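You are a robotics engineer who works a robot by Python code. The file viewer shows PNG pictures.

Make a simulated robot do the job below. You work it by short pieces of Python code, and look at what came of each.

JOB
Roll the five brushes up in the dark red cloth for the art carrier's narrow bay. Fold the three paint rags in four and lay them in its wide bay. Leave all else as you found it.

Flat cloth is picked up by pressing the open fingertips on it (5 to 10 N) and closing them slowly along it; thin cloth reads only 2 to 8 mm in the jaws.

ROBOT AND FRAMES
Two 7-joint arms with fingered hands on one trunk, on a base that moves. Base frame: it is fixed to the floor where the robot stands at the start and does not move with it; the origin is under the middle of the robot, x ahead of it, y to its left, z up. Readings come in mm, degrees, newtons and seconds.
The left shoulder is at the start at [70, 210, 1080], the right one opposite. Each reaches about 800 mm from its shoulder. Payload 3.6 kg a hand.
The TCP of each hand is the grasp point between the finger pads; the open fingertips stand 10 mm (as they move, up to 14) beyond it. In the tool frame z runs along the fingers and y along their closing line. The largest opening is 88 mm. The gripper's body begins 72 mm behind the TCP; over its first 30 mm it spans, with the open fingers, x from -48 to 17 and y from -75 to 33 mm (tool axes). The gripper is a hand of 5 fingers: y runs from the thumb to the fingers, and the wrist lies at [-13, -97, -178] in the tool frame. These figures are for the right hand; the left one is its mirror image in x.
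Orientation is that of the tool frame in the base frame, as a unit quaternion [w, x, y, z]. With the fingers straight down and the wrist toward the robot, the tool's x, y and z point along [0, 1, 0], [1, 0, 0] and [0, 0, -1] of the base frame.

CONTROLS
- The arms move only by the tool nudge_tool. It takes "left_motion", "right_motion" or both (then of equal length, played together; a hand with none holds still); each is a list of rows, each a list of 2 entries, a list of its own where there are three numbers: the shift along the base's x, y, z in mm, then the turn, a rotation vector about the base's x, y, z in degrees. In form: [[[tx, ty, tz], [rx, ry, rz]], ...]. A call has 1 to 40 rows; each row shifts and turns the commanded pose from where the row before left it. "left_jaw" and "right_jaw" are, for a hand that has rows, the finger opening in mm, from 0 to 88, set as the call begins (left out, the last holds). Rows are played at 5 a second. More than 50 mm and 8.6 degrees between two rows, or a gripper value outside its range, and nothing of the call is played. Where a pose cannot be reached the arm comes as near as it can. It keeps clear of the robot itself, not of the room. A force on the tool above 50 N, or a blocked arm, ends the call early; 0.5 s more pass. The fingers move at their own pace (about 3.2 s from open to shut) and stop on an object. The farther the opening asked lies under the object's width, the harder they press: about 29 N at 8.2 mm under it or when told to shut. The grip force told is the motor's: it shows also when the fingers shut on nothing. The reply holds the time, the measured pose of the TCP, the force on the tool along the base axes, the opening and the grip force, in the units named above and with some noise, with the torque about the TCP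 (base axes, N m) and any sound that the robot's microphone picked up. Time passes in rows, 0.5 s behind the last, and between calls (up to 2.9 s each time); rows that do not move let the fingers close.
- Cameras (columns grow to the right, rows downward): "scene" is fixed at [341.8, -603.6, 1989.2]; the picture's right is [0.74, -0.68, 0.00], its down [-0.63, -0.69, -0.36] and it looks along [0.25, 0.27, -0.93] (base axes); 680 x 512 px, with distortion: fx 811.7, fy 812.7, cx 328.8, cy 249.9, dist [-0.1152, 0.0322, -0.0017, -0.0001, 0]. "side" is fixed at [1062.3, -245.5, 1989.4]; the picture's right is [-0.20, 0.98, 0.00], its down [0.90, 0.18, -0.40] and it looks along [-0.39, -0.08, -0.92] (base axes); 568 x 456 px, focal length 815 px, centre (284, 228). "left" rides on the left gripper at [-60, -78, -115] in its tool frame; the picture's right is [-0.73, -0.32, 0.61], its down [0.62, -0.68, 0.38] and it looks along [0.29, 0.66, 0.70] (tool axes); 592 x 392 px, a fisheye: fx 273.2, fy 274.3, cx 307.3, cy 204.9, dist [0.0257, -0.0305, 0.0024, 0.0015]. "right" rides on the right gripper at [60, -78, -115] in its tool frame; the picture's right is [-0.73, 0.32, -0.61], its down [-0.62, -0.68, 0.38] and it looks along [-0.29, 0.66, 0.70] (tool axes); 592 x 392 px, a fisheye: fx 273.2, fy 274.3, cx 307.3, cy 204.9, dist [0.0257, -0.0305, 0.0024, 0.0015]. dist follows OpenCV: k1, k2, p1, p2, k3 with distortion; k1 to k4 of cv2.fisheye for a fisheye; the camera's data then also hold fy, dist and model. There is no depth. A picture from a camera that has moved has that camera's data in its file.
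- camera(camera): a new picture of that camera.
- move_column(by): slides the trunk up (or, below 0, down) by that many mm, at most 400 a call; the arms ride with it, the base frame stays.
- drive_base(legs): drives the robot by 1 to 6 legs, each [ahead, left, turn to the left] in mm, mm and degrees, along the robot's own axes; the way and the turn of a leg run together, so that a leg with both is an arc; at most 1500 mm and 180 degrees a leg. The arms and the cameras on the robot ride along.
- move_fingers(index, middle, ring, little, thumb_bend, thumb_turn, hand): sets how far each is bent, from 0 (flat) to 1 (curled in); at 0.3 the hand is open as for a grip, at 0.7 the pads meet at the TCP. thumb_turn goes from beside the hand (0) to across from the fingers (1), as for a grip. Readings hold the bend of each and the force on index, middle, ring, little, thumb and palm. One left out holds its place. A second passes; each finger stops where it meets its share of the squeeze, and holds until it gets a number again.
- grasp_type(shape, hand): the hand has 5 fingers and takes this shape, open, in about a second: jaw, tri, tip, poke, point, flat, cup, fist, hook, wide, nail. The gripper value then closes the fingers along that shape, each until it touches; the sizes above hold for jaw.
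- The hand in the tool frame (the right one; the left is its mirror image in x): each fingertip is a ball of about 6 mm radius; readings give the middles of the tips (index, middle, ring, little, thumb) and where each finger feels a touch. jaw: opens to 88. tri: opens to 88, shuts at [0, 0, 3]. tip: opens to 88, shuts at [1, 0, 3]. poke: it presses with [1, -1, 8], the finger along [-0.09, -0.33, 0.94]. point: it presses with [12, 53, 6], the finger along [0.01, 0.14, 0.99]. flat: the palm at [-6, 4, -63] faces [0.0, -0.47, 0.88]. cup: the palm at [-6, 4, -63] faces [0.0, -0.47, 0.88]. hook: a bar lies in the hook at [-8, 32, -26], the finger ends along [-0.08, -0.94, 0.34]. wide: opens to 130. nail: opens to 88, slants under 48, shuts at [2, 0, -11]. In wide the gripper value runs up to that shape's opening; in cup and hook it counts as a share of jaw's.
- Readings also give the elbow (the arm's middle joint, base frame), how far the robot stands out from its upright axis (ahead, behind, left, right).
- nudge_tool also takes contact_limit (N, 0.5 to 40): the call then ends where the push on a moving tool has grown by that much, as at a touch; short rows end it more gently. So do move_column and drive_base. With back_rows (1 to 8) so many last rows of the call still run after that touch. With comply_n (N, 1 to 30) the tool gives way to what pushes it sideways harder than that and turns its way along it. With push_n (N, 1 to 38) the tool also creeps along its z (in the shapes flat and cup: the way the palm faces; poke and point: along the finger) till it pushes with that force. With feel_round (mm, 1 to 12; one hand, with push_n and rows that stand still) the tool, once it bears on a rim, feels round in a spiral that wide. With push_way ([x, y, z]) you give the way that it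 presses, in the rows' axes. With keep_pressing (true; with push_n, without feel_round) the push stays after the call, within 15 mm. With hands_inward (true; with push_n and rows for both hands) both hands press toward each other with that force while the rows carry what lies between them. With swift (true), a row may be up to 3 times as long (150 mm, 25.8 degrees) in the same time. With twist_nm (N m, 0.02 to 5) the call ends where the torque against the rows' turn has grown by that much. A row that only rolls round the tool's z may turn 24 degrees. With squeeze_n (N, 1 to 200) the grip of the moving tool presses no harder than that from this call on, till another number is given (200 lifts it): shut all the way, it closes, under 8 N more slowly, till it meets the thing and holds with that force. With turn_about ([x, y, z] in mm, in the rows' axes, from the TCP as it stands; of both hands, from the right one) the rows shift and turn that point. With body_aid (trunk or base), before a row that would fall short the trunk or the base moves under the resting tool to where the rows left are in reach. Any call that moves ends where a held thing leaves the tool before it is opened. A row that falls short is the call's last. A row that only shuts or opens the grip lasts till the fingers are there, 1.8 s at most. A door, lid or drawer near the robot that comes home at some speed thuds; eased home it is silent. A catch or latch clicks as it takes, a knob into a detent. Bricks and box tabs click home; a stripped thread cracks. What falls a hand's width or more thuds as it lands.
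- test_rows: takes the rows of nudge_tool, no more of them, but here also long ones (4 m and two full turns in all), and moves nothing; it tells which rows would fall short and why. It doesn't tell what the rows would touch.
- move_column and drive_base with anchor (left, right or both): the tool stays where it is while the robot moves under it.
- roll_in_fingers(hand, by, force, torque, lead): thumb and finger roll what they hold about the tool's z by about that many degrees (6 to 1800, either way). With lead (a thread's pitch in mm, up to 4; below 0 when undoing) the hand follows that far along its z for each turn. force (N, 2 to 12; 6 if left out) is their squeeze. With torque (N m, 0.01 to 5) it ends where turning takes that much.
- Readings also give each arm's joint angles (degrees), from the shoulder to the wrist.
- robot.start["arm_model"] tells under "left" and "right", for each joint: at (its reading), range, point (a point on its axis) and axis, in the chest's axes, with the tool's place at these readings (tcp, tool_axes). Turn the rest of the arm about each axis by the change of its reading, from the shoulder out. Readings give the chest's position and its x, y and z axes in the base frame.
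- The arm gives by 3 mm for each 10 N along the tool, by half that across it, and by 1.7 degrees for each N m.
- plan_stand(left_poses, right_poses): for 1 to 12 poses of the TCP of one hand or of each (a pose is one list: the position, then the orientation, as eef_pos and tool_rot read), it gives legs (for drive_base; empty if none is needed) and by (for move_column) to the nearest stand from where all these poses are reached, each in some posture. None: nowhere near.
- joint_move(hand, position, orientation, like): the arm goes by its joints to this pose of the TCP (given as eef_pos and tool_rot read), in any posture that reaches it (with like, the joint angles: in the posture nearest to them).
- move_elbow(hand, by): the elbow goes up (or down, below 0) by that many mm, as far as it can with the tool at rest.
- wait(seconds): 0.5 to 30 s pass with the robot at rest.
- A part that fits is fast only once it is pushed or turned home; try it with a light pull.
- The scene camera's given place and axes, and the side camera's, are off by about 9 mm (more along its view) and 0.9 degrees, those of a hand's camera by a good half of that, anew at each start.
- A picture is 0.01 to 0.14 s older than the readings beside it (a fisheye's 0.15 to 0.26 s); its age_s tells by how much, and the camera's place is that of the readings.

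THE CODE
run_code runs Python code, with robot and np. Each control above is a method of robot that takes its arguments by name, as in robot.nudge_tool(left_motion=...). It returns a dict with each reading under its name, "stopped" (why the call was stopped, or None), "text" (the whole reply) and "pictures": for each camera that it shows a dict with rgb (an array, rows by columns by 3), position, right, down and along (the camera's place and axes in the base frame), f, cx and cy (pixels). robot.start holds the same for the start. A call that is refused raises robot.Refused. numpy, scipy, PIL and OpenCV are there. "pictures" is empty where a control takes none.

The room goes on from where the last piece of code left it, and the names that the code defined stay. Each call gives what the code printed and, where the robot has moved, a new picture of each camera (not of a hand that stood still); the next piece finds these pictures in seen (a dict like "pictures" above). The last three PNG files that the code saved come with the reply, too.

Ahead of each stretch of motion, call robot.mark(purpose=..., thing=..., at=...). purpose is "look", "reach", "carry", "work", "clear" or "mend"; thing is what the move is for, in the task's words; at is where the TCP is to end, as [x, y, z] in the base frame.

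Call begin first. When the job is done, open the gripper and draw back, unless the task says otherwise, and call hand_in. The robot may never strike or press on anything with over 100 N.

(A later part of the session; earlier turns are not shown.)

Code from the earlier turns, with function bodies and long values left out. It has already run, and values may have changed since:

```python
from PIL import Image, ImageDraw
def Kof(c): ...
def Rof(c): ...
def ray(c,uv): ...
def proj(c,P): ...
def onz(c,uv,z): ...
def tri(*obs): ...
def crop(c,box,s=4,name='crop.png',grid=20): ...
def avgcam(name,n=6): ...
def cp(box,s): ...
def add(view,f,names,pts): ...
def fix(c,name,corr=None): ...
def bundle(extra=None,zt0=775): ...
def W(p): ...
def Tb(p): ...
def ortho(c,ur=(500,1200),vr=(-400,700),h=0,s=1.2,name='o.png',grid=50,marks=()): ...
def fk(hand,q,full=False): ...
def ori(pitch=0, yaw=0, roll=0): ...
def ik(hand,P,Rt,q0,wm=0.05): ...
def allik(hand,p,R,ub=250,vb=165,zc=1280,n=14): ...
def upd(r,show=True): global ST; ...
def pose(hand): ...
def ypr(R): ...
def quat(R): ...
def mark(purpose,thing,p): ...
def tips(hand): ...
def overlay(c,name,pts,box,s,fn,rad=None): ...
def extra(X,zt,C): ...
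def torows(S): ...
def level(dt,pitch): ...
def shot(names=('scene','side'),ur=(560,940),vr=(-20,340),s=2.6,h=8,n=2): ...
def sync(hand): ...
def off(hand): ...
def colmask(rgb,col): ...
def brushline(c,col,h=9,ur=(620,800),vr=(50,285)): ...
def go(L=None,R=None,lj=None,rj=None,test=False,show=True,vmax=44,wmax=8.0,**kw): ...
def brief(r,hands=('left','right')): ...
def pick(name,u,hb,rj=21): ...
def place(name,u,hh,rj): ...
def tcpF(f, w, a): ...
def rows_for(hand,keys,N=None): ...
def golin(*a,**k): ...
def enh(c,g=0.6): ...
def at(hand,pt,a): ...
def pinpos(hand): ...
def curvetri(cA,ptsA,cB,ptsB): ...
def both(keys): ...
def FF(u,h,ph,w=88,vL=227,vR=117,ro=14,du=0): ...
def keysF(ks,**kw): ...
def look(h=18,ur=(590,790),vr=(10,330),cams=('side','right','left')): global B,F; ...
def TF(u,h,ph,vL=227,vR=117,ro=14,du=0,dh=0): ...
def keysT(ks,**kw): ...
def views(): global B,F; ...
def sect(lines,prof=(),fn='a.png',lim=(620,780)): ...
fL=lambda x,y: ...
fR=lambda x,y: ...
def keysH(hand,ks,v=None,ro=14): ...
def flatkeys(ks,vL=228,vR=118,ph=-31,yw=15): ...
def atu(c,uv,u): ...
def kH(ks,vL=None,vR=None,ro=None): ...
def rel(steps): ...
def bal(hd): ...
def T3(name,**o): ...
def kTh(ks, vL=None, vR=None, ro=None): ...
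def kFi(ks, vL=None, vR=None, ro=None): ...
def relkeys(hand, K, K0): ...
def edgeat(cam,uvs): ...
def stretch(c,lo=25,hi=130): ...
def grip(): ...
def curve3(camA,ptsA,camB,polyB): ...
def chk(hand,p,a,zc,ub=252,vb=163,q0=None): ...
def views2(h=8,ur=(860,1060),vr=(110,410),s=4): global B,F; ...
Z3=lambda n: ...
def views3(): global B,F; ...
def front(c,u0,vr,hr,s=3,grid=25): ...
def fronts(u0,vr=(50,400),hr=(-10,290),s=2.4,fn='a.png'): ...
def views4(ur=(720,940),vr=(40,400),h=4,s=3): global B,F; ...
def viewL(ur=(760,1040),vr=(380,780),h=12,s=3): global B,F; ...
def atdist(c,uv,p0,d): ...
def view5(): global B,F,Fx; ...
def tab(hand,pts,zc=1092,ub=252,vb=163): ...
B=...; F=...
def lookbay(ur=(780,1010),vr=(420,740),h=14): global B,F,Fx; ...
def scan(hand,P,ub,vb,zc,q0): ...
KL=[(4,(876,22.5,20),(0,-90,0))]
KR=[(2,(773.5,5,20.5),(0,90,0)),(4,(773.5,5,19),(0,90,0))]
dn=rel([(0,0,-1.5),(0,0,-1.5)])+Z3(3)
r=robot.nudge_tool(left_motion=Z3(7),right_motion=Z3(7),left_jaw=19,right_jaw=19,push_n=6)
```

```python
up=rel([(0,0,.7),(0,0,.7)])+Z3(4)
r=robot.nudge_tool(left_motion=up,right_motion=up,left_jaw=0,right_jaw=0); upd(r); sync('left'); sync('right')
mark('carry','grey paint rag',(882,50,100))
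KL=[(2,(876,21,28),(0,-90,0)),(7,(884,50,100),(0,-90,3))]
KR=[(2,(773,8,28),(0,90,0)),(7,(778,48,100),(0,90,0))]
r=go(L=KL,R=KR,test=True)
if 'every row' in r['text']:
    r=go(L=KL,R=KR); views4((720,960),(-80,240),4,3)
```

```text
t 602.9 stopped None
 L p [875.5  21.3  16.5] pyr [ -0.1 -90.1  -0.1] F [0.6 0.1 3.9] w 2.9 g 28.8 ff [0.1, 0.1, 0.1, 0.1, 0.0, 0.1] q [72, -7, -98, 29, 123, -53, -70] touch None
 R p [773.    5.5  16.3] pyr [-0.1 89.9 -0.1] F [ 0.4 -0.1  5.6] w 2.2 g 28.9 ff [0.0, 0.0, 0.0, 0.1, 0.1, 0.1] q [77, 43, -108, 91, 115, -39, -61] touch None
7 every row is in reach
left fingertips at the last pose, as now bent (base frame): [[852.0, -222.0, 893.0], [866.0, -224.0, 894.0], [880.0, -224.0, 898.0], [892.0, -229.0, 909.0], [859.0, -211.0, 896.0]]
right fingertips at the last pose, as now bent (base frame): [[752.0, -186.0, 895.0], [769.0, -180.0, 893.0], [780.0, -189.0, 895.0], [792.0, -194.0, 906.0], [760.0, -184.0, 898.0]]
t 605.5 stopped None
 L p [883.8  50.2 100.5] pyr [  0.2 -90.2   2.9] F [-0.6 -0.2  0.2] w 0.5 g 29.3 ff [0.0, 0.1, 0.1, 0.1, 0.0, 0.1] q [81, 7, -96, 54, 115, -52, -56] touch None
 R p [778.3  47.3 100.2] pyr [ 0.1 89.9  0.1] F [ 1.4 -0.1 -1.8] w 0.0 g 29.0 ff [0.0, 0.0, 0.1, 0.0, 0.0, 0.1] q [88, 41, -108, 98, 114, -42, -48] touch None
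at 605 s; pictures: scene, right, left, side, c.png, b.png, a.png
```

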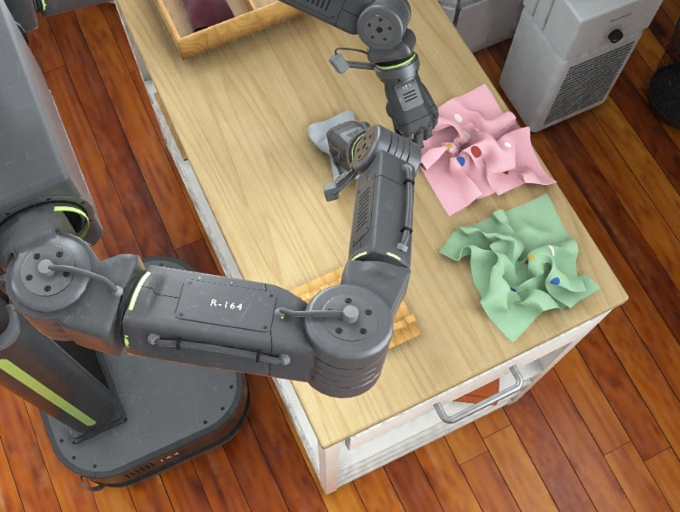

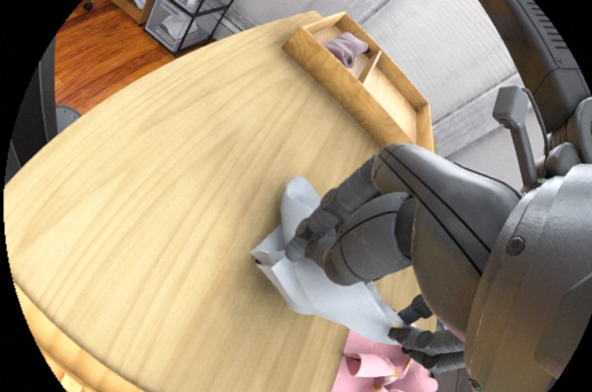

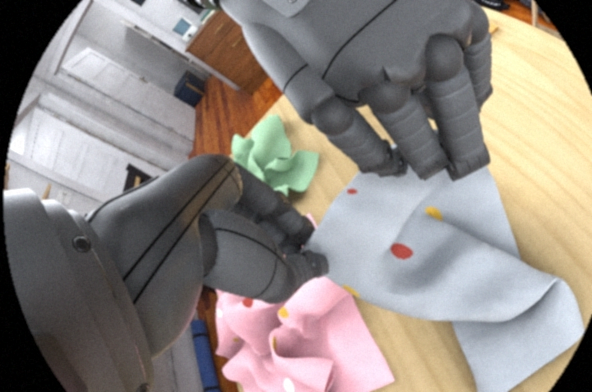

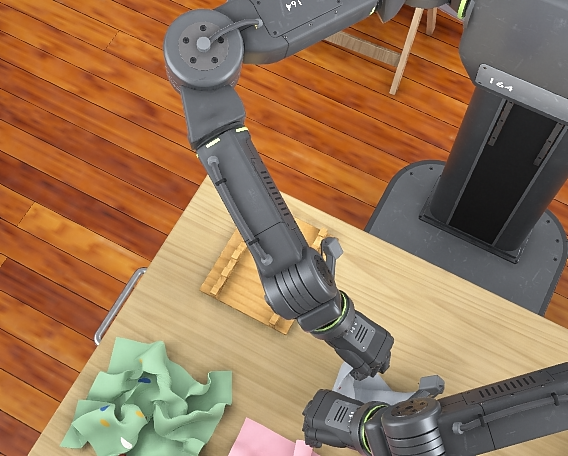

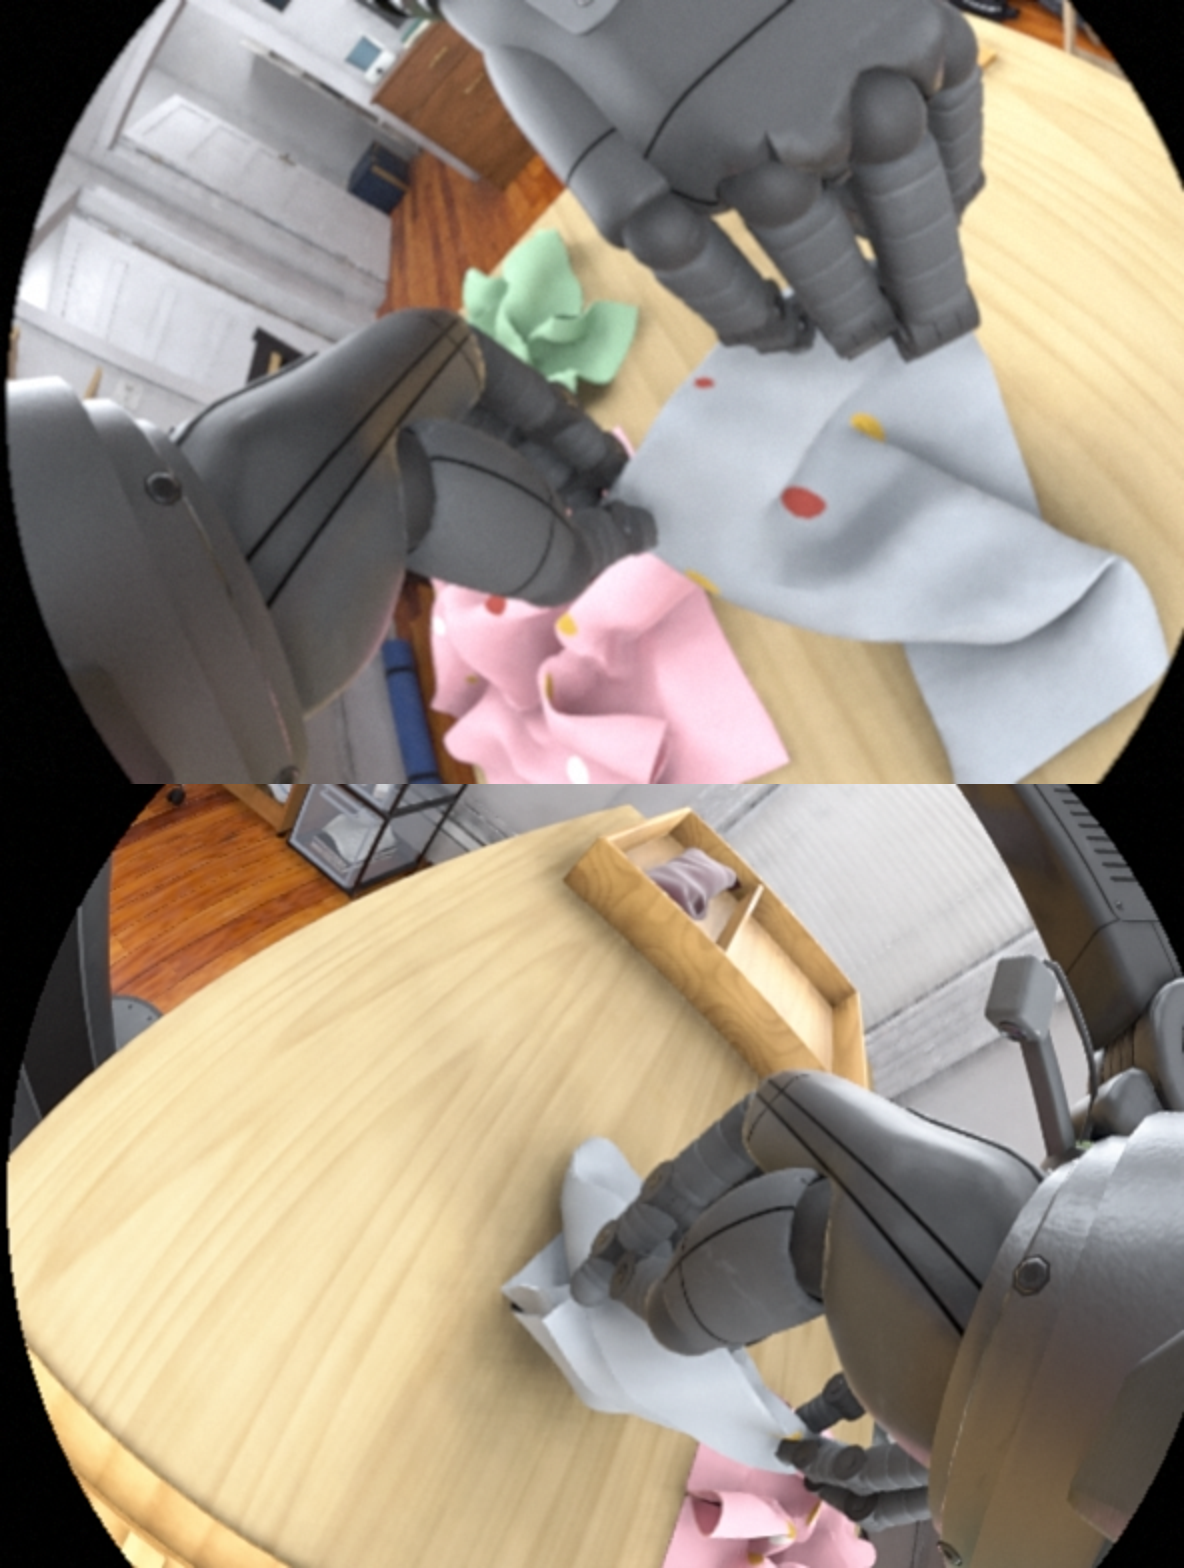

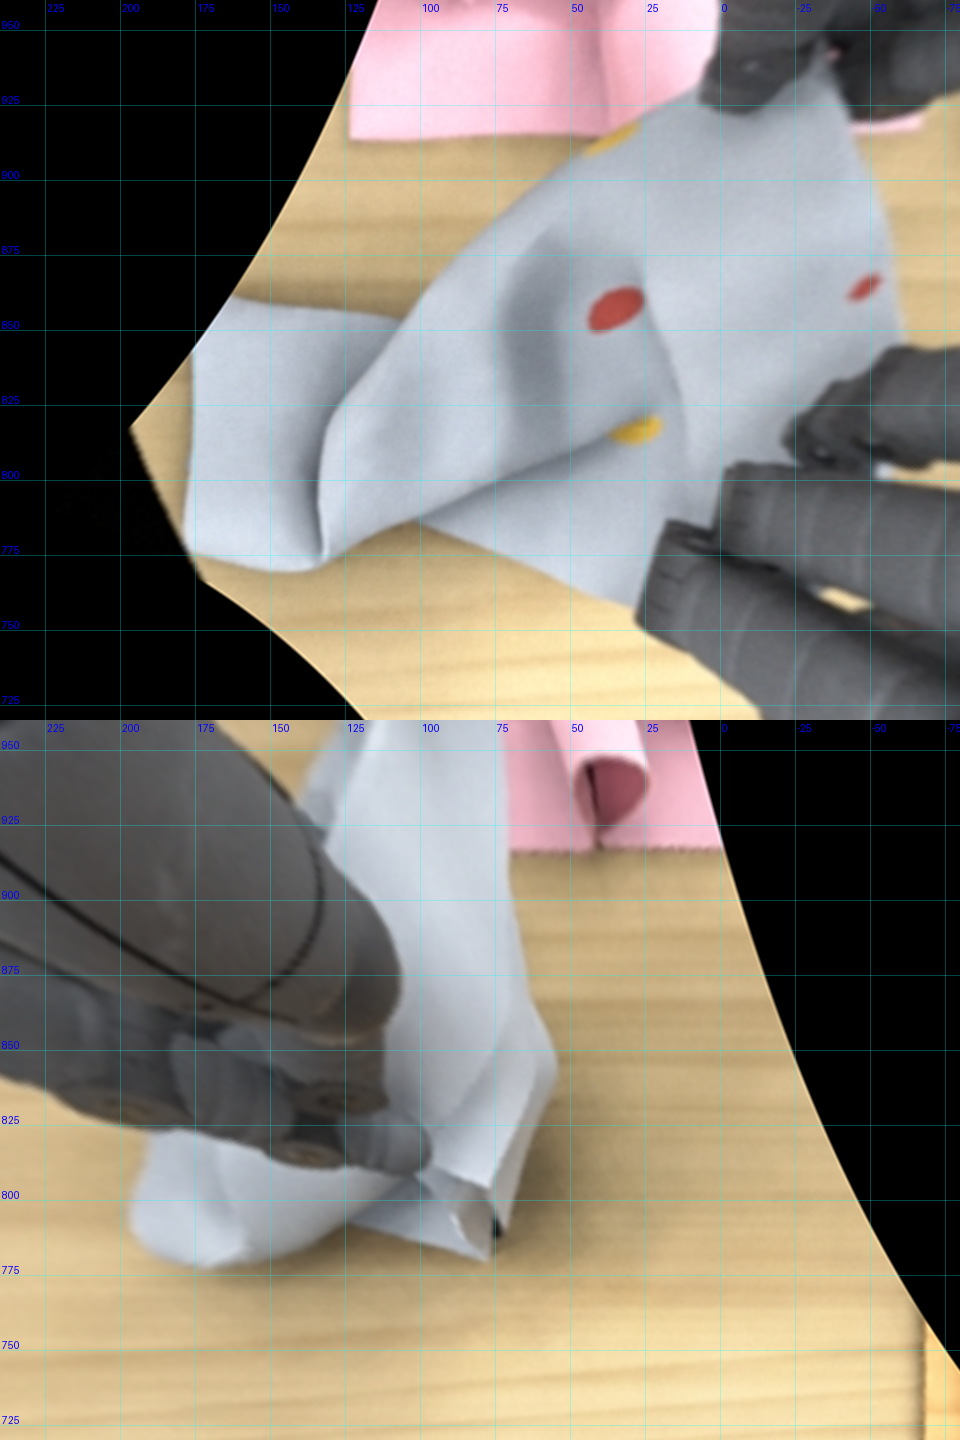

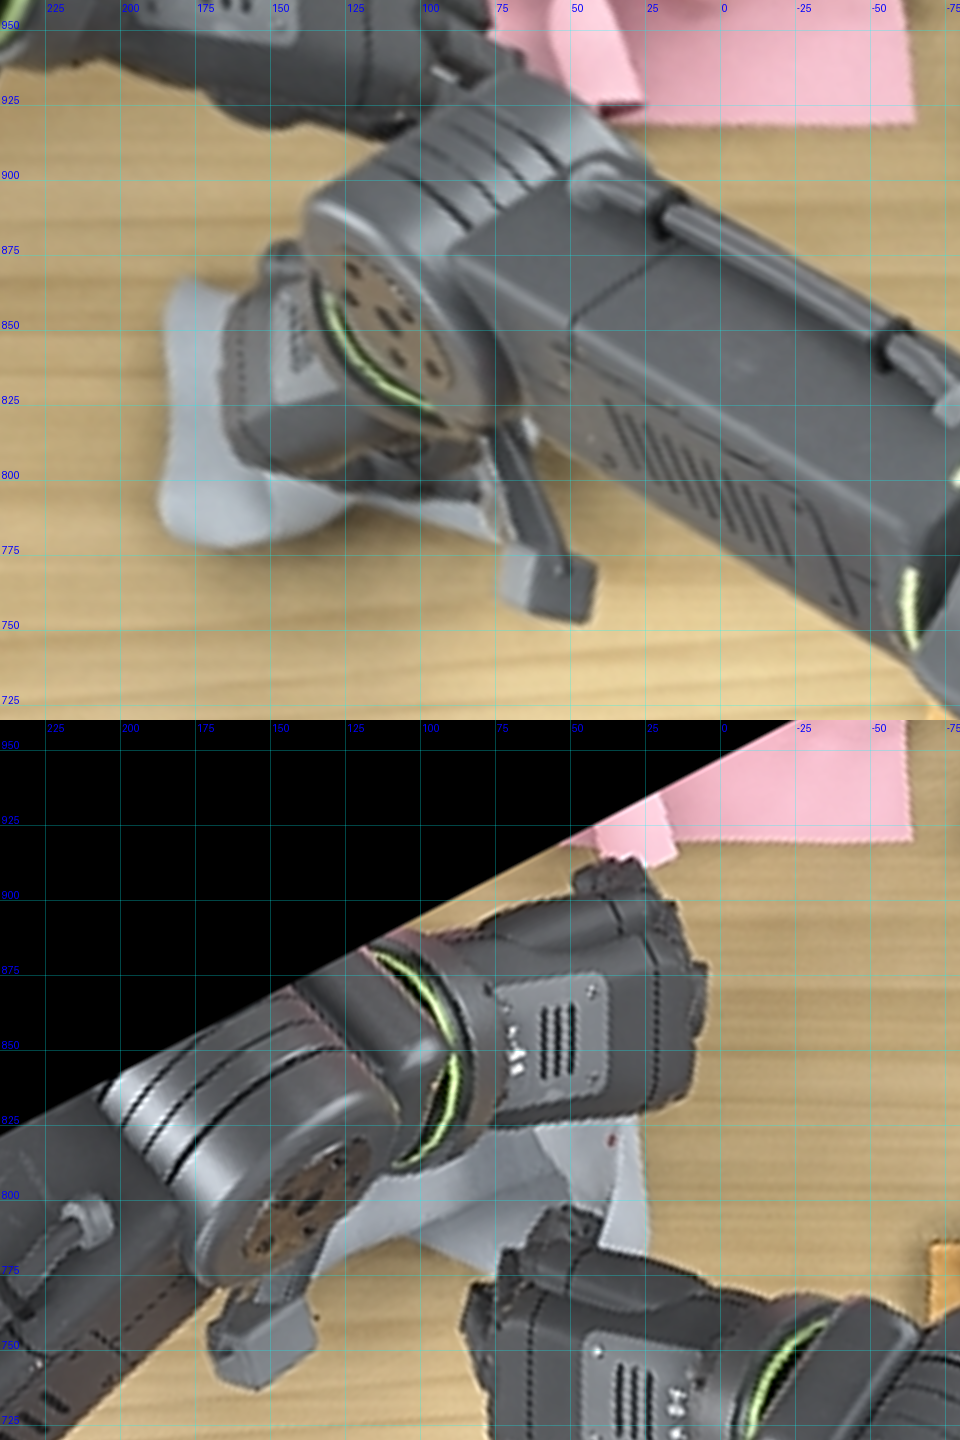

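```python
Fx=F
crop(B['right'],(230,200,420,360),6,'a.png',10); crop(B['side'],(310,330,430,420),9,'b.png',10); crop(B['scene'],(300,100,420,210),8,'c.png',10)
```

```text
at 605 s; pictures: a.png, b.png, c.png
```

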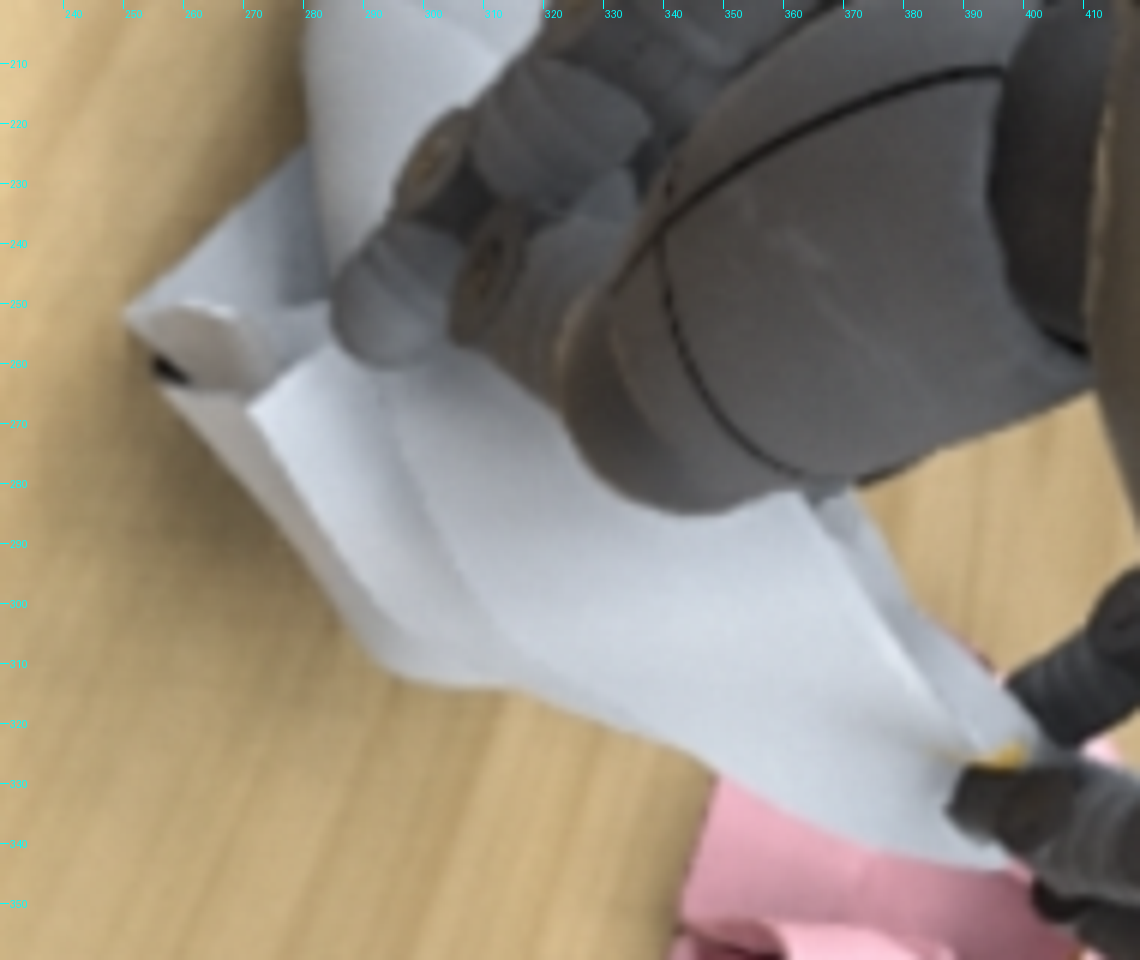

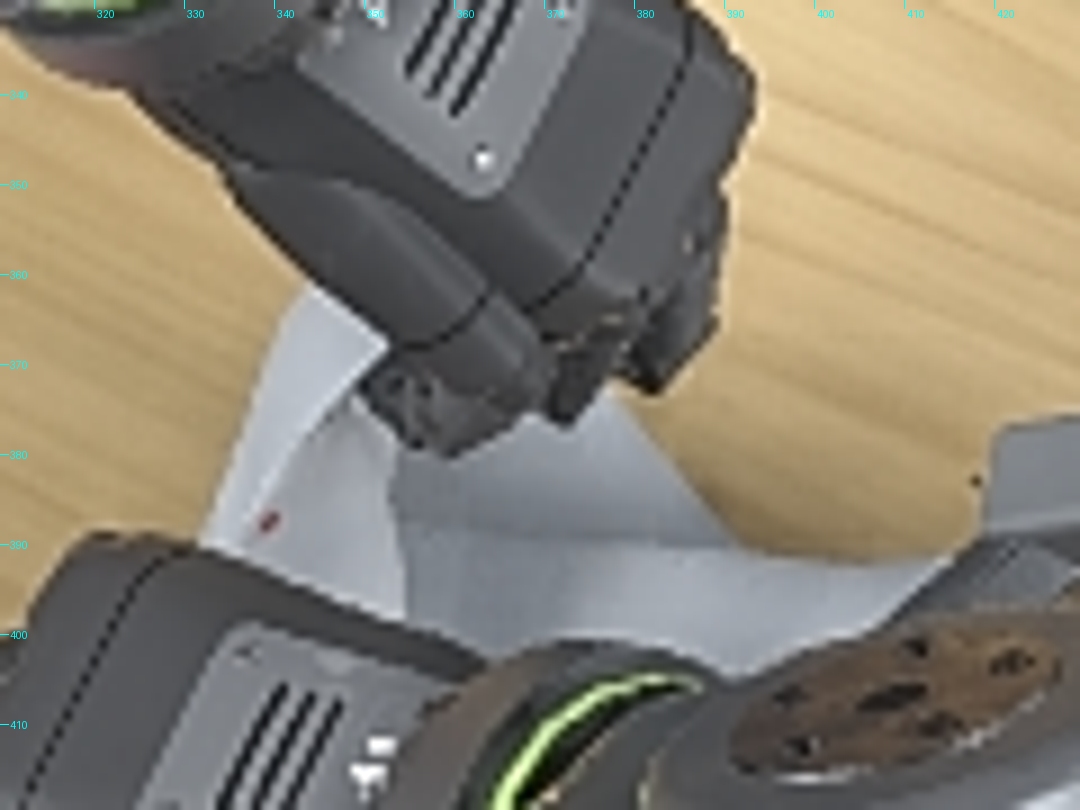

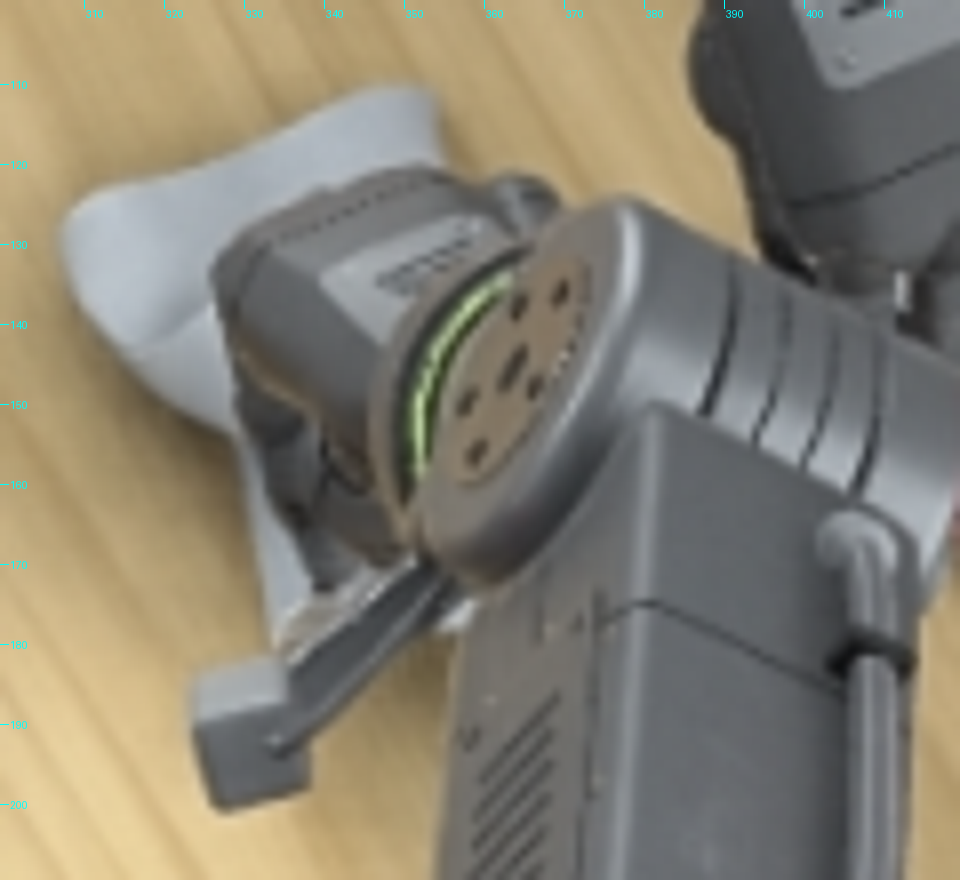

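```python
mark('mend','grey paint rag',(878,-2,24))
KL=[(4,(881,18,58),(0,-90,1.5)),(8,(878,-2,24),(0,-90,0))]
KR=[(4,(776,5,98),(0,90,0)),(8,(778,-22,72),(0,90,0))]
r=go(L=KL,R=KR,test=True)
if 'every row' in r['text']:
    r=go(L=KL,R=KR,rj=54); views4((720,960),(-80,240),4,3)
```

```text
8 every row is in reach
left fingertips at the last pose, as now bent (base frame): [[830.0, -270.0, 817.0], [843.0, -272.0, 818.0], [859.0, -271.0, 820.0], [871.0, -276.0, 831.0], [837.0, -259.0, 820.0]]
right fingertips at the last pose, as now bent (base frame): [[732.0, -255.0, 868.0], [751.0, -248.0, 864.0], [759.0, -258.0, 867.0], [771.0, -263.0, 878.0], [741.0, -248.0, 871.0]]
t 608.6 stopped None
 L p [878.8  -1.8  24.2] pyr [  0.1 -89.9   0.1] F [ 0.2 -0.3  2.1] w 0.5 g 28.8 ff [0.0, 0.0, 0.0, 0.0, 0.1, 0.0] q [70, -19, -90, 8, 118, -59, -78] touch None
 R p [777.9 -22.7  72. ] pyr [ 0.1 89.8 -0. ] F [ 0.5 -0.  -0.2] w 52.1 g 0.1 ff [0.0, 0.0, 0.0, 0.0, 0.0, 0.0] q [83, 49, -105, 96, 116, -46, -60] touch None
at 609 s; pictures: scene, right, left, side, c.png, b.png, a.png
```

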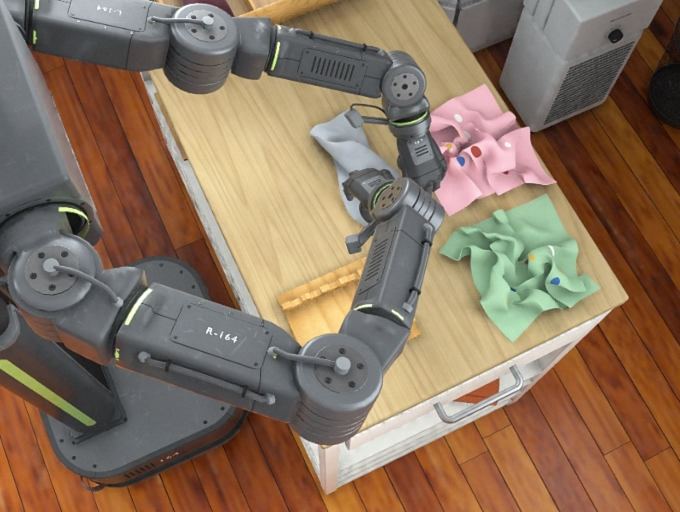

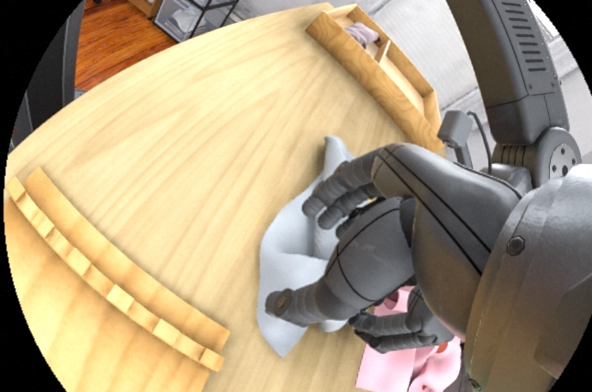

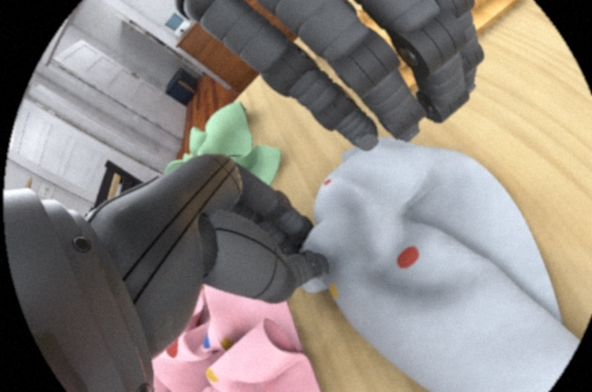

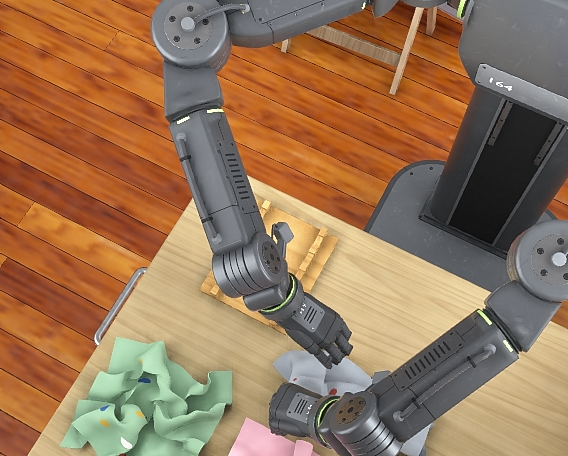

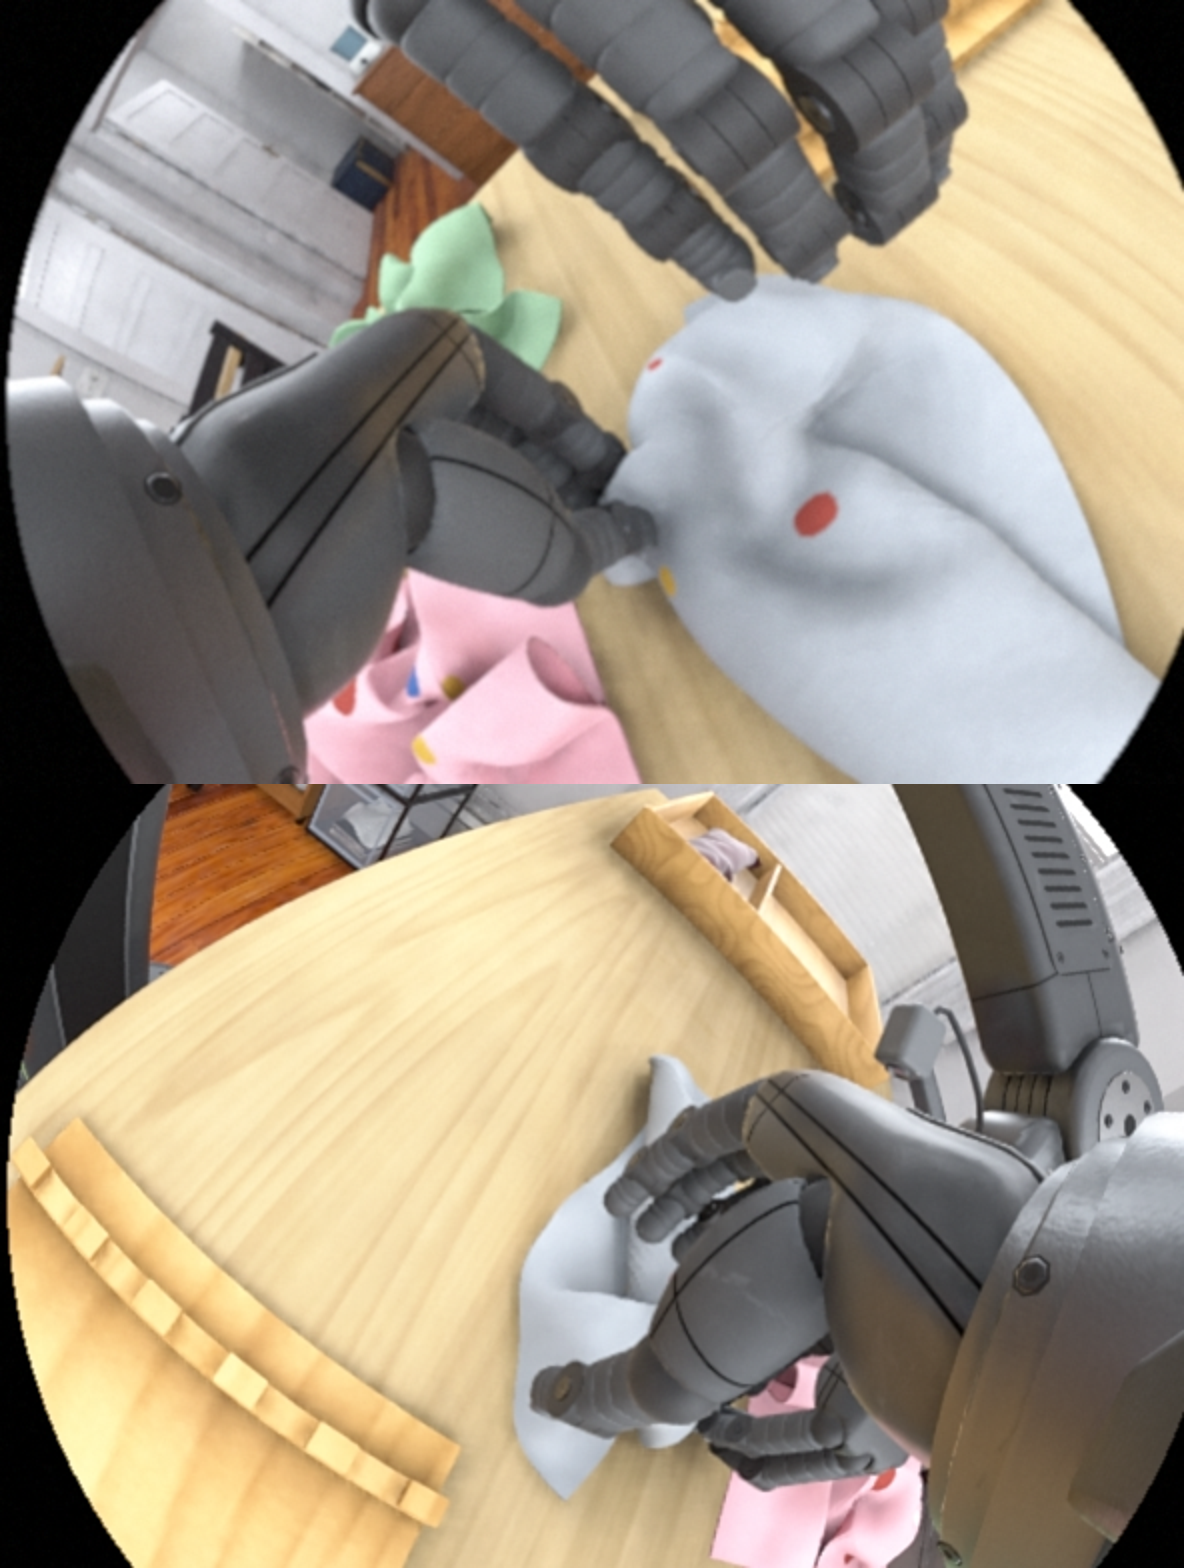

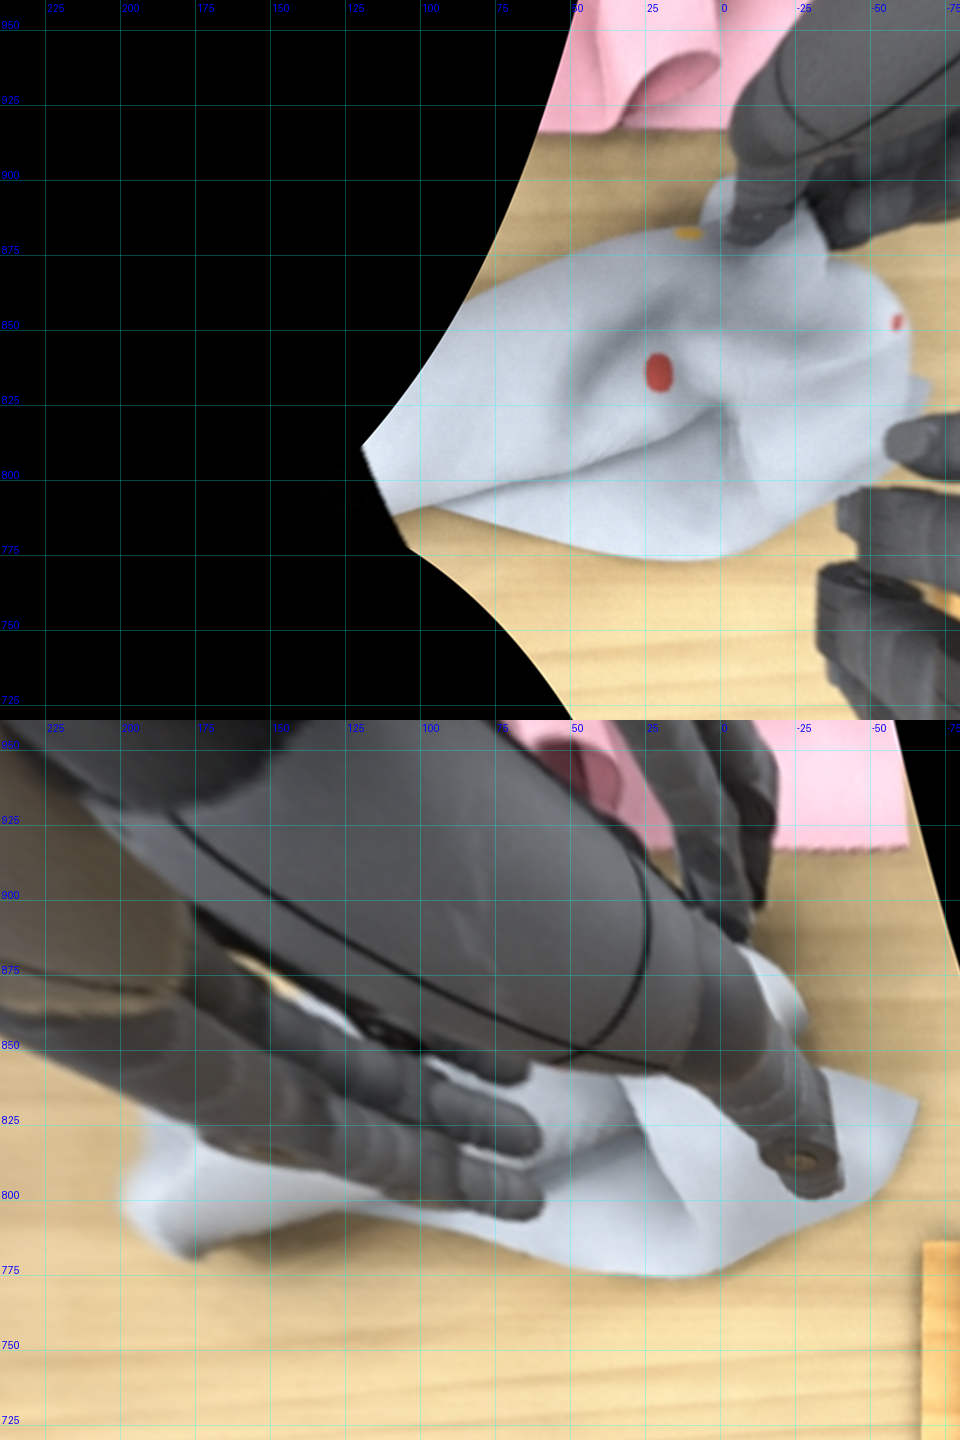

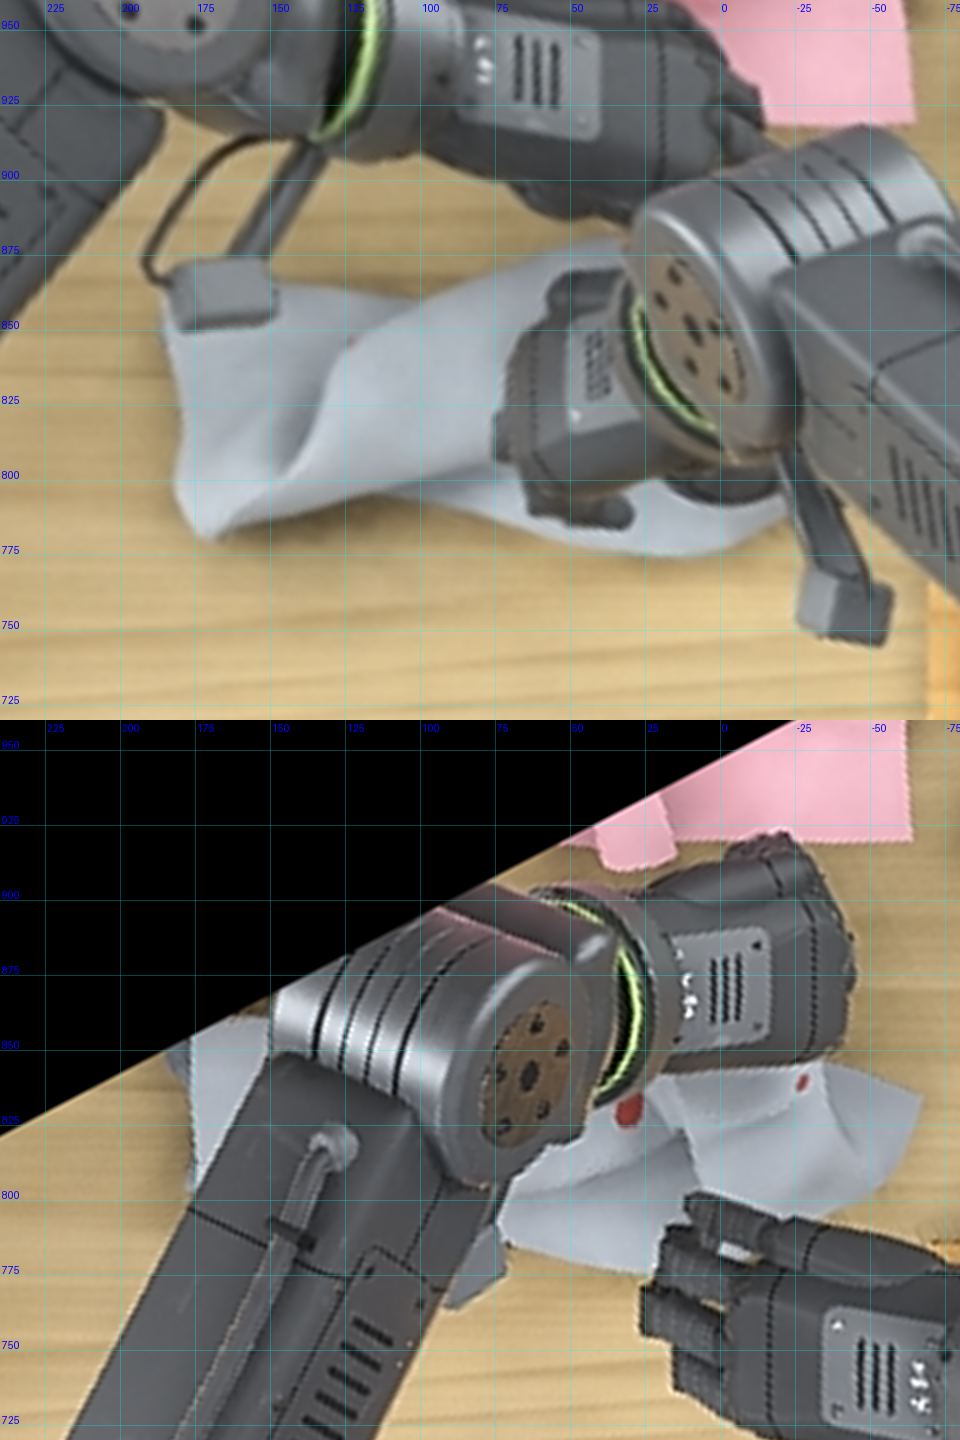

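```python
KL=[(4,(868,35,110),(-4,-86,0)),(9,(855,95,235),(-14,-55,-8)),(14,(850,130,325),(-22,-15,-15))]
KR=[(4,(780,-55,105),(-4,78,6)),(9,(805,-65,160),(-12,45,28)),(14,(825,-50,205),(-15,12,50))]
r=go(L=KL,R=KR,test=True)
if 'every row' in r['text']:
    mark('mend','grey paint rag',KL[-1][1])
    r=go(L=KL,R=KR); views3(); Fx=F
    a=[front(F[k],850,(-20,280),(0,350),2.2) for k in ('left','right')]
    im=Image.new('RGB',(a[0].width*2,a[0].height)); im.paste(a[0],(0,0)); im.paste(a[1],(a[0].width,0)); im.save('b.png')
```

```text
19 every row is in reach
left fingertips at the last pose, as now bent (base frame): [[855.0, -138.0, 1123.0], [861.0, -127.0, 1120.0], [866.0, -112.0, 1116.0], [873.0, -98.0, 1123.0], [847.0, -129.0, 1120.0]]
right fingertips at the last pose, as now bent (base frame): [[805.0, -291.0, 1011.0], [807.0, -300.0, 1001.0], [808.0, -312.0, 992.0], [809.0, -328.0, 989.0], [741.0, -289.0, 991.0]]
t 612.9 stopped None
 L p [850.  131.3 326.3] pyr [-21.8 -15.3 -14.5] F [ 0.9 -0.2  1. ] w 0.5 g 29.0 ff [0.0, 0.0, 0.0, 0.0, 0.1, 0.0] q [110, 39, -102, 116, 48, -50, 86] touch None
 R p [825.8 -50.8 204.8] pyr [-14.7  12.2  49.9] F [-2.2  1.   0.5] w 52.1 g 0.0 ff [0.0, 0.0, 0.0, 0.0, 0.0, 0.0] q [74, 70, -90, 106, 141, -16, -13] touch None
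at 614 s; pictures: scene, right, left, side, c.png, a.png, b.png
```

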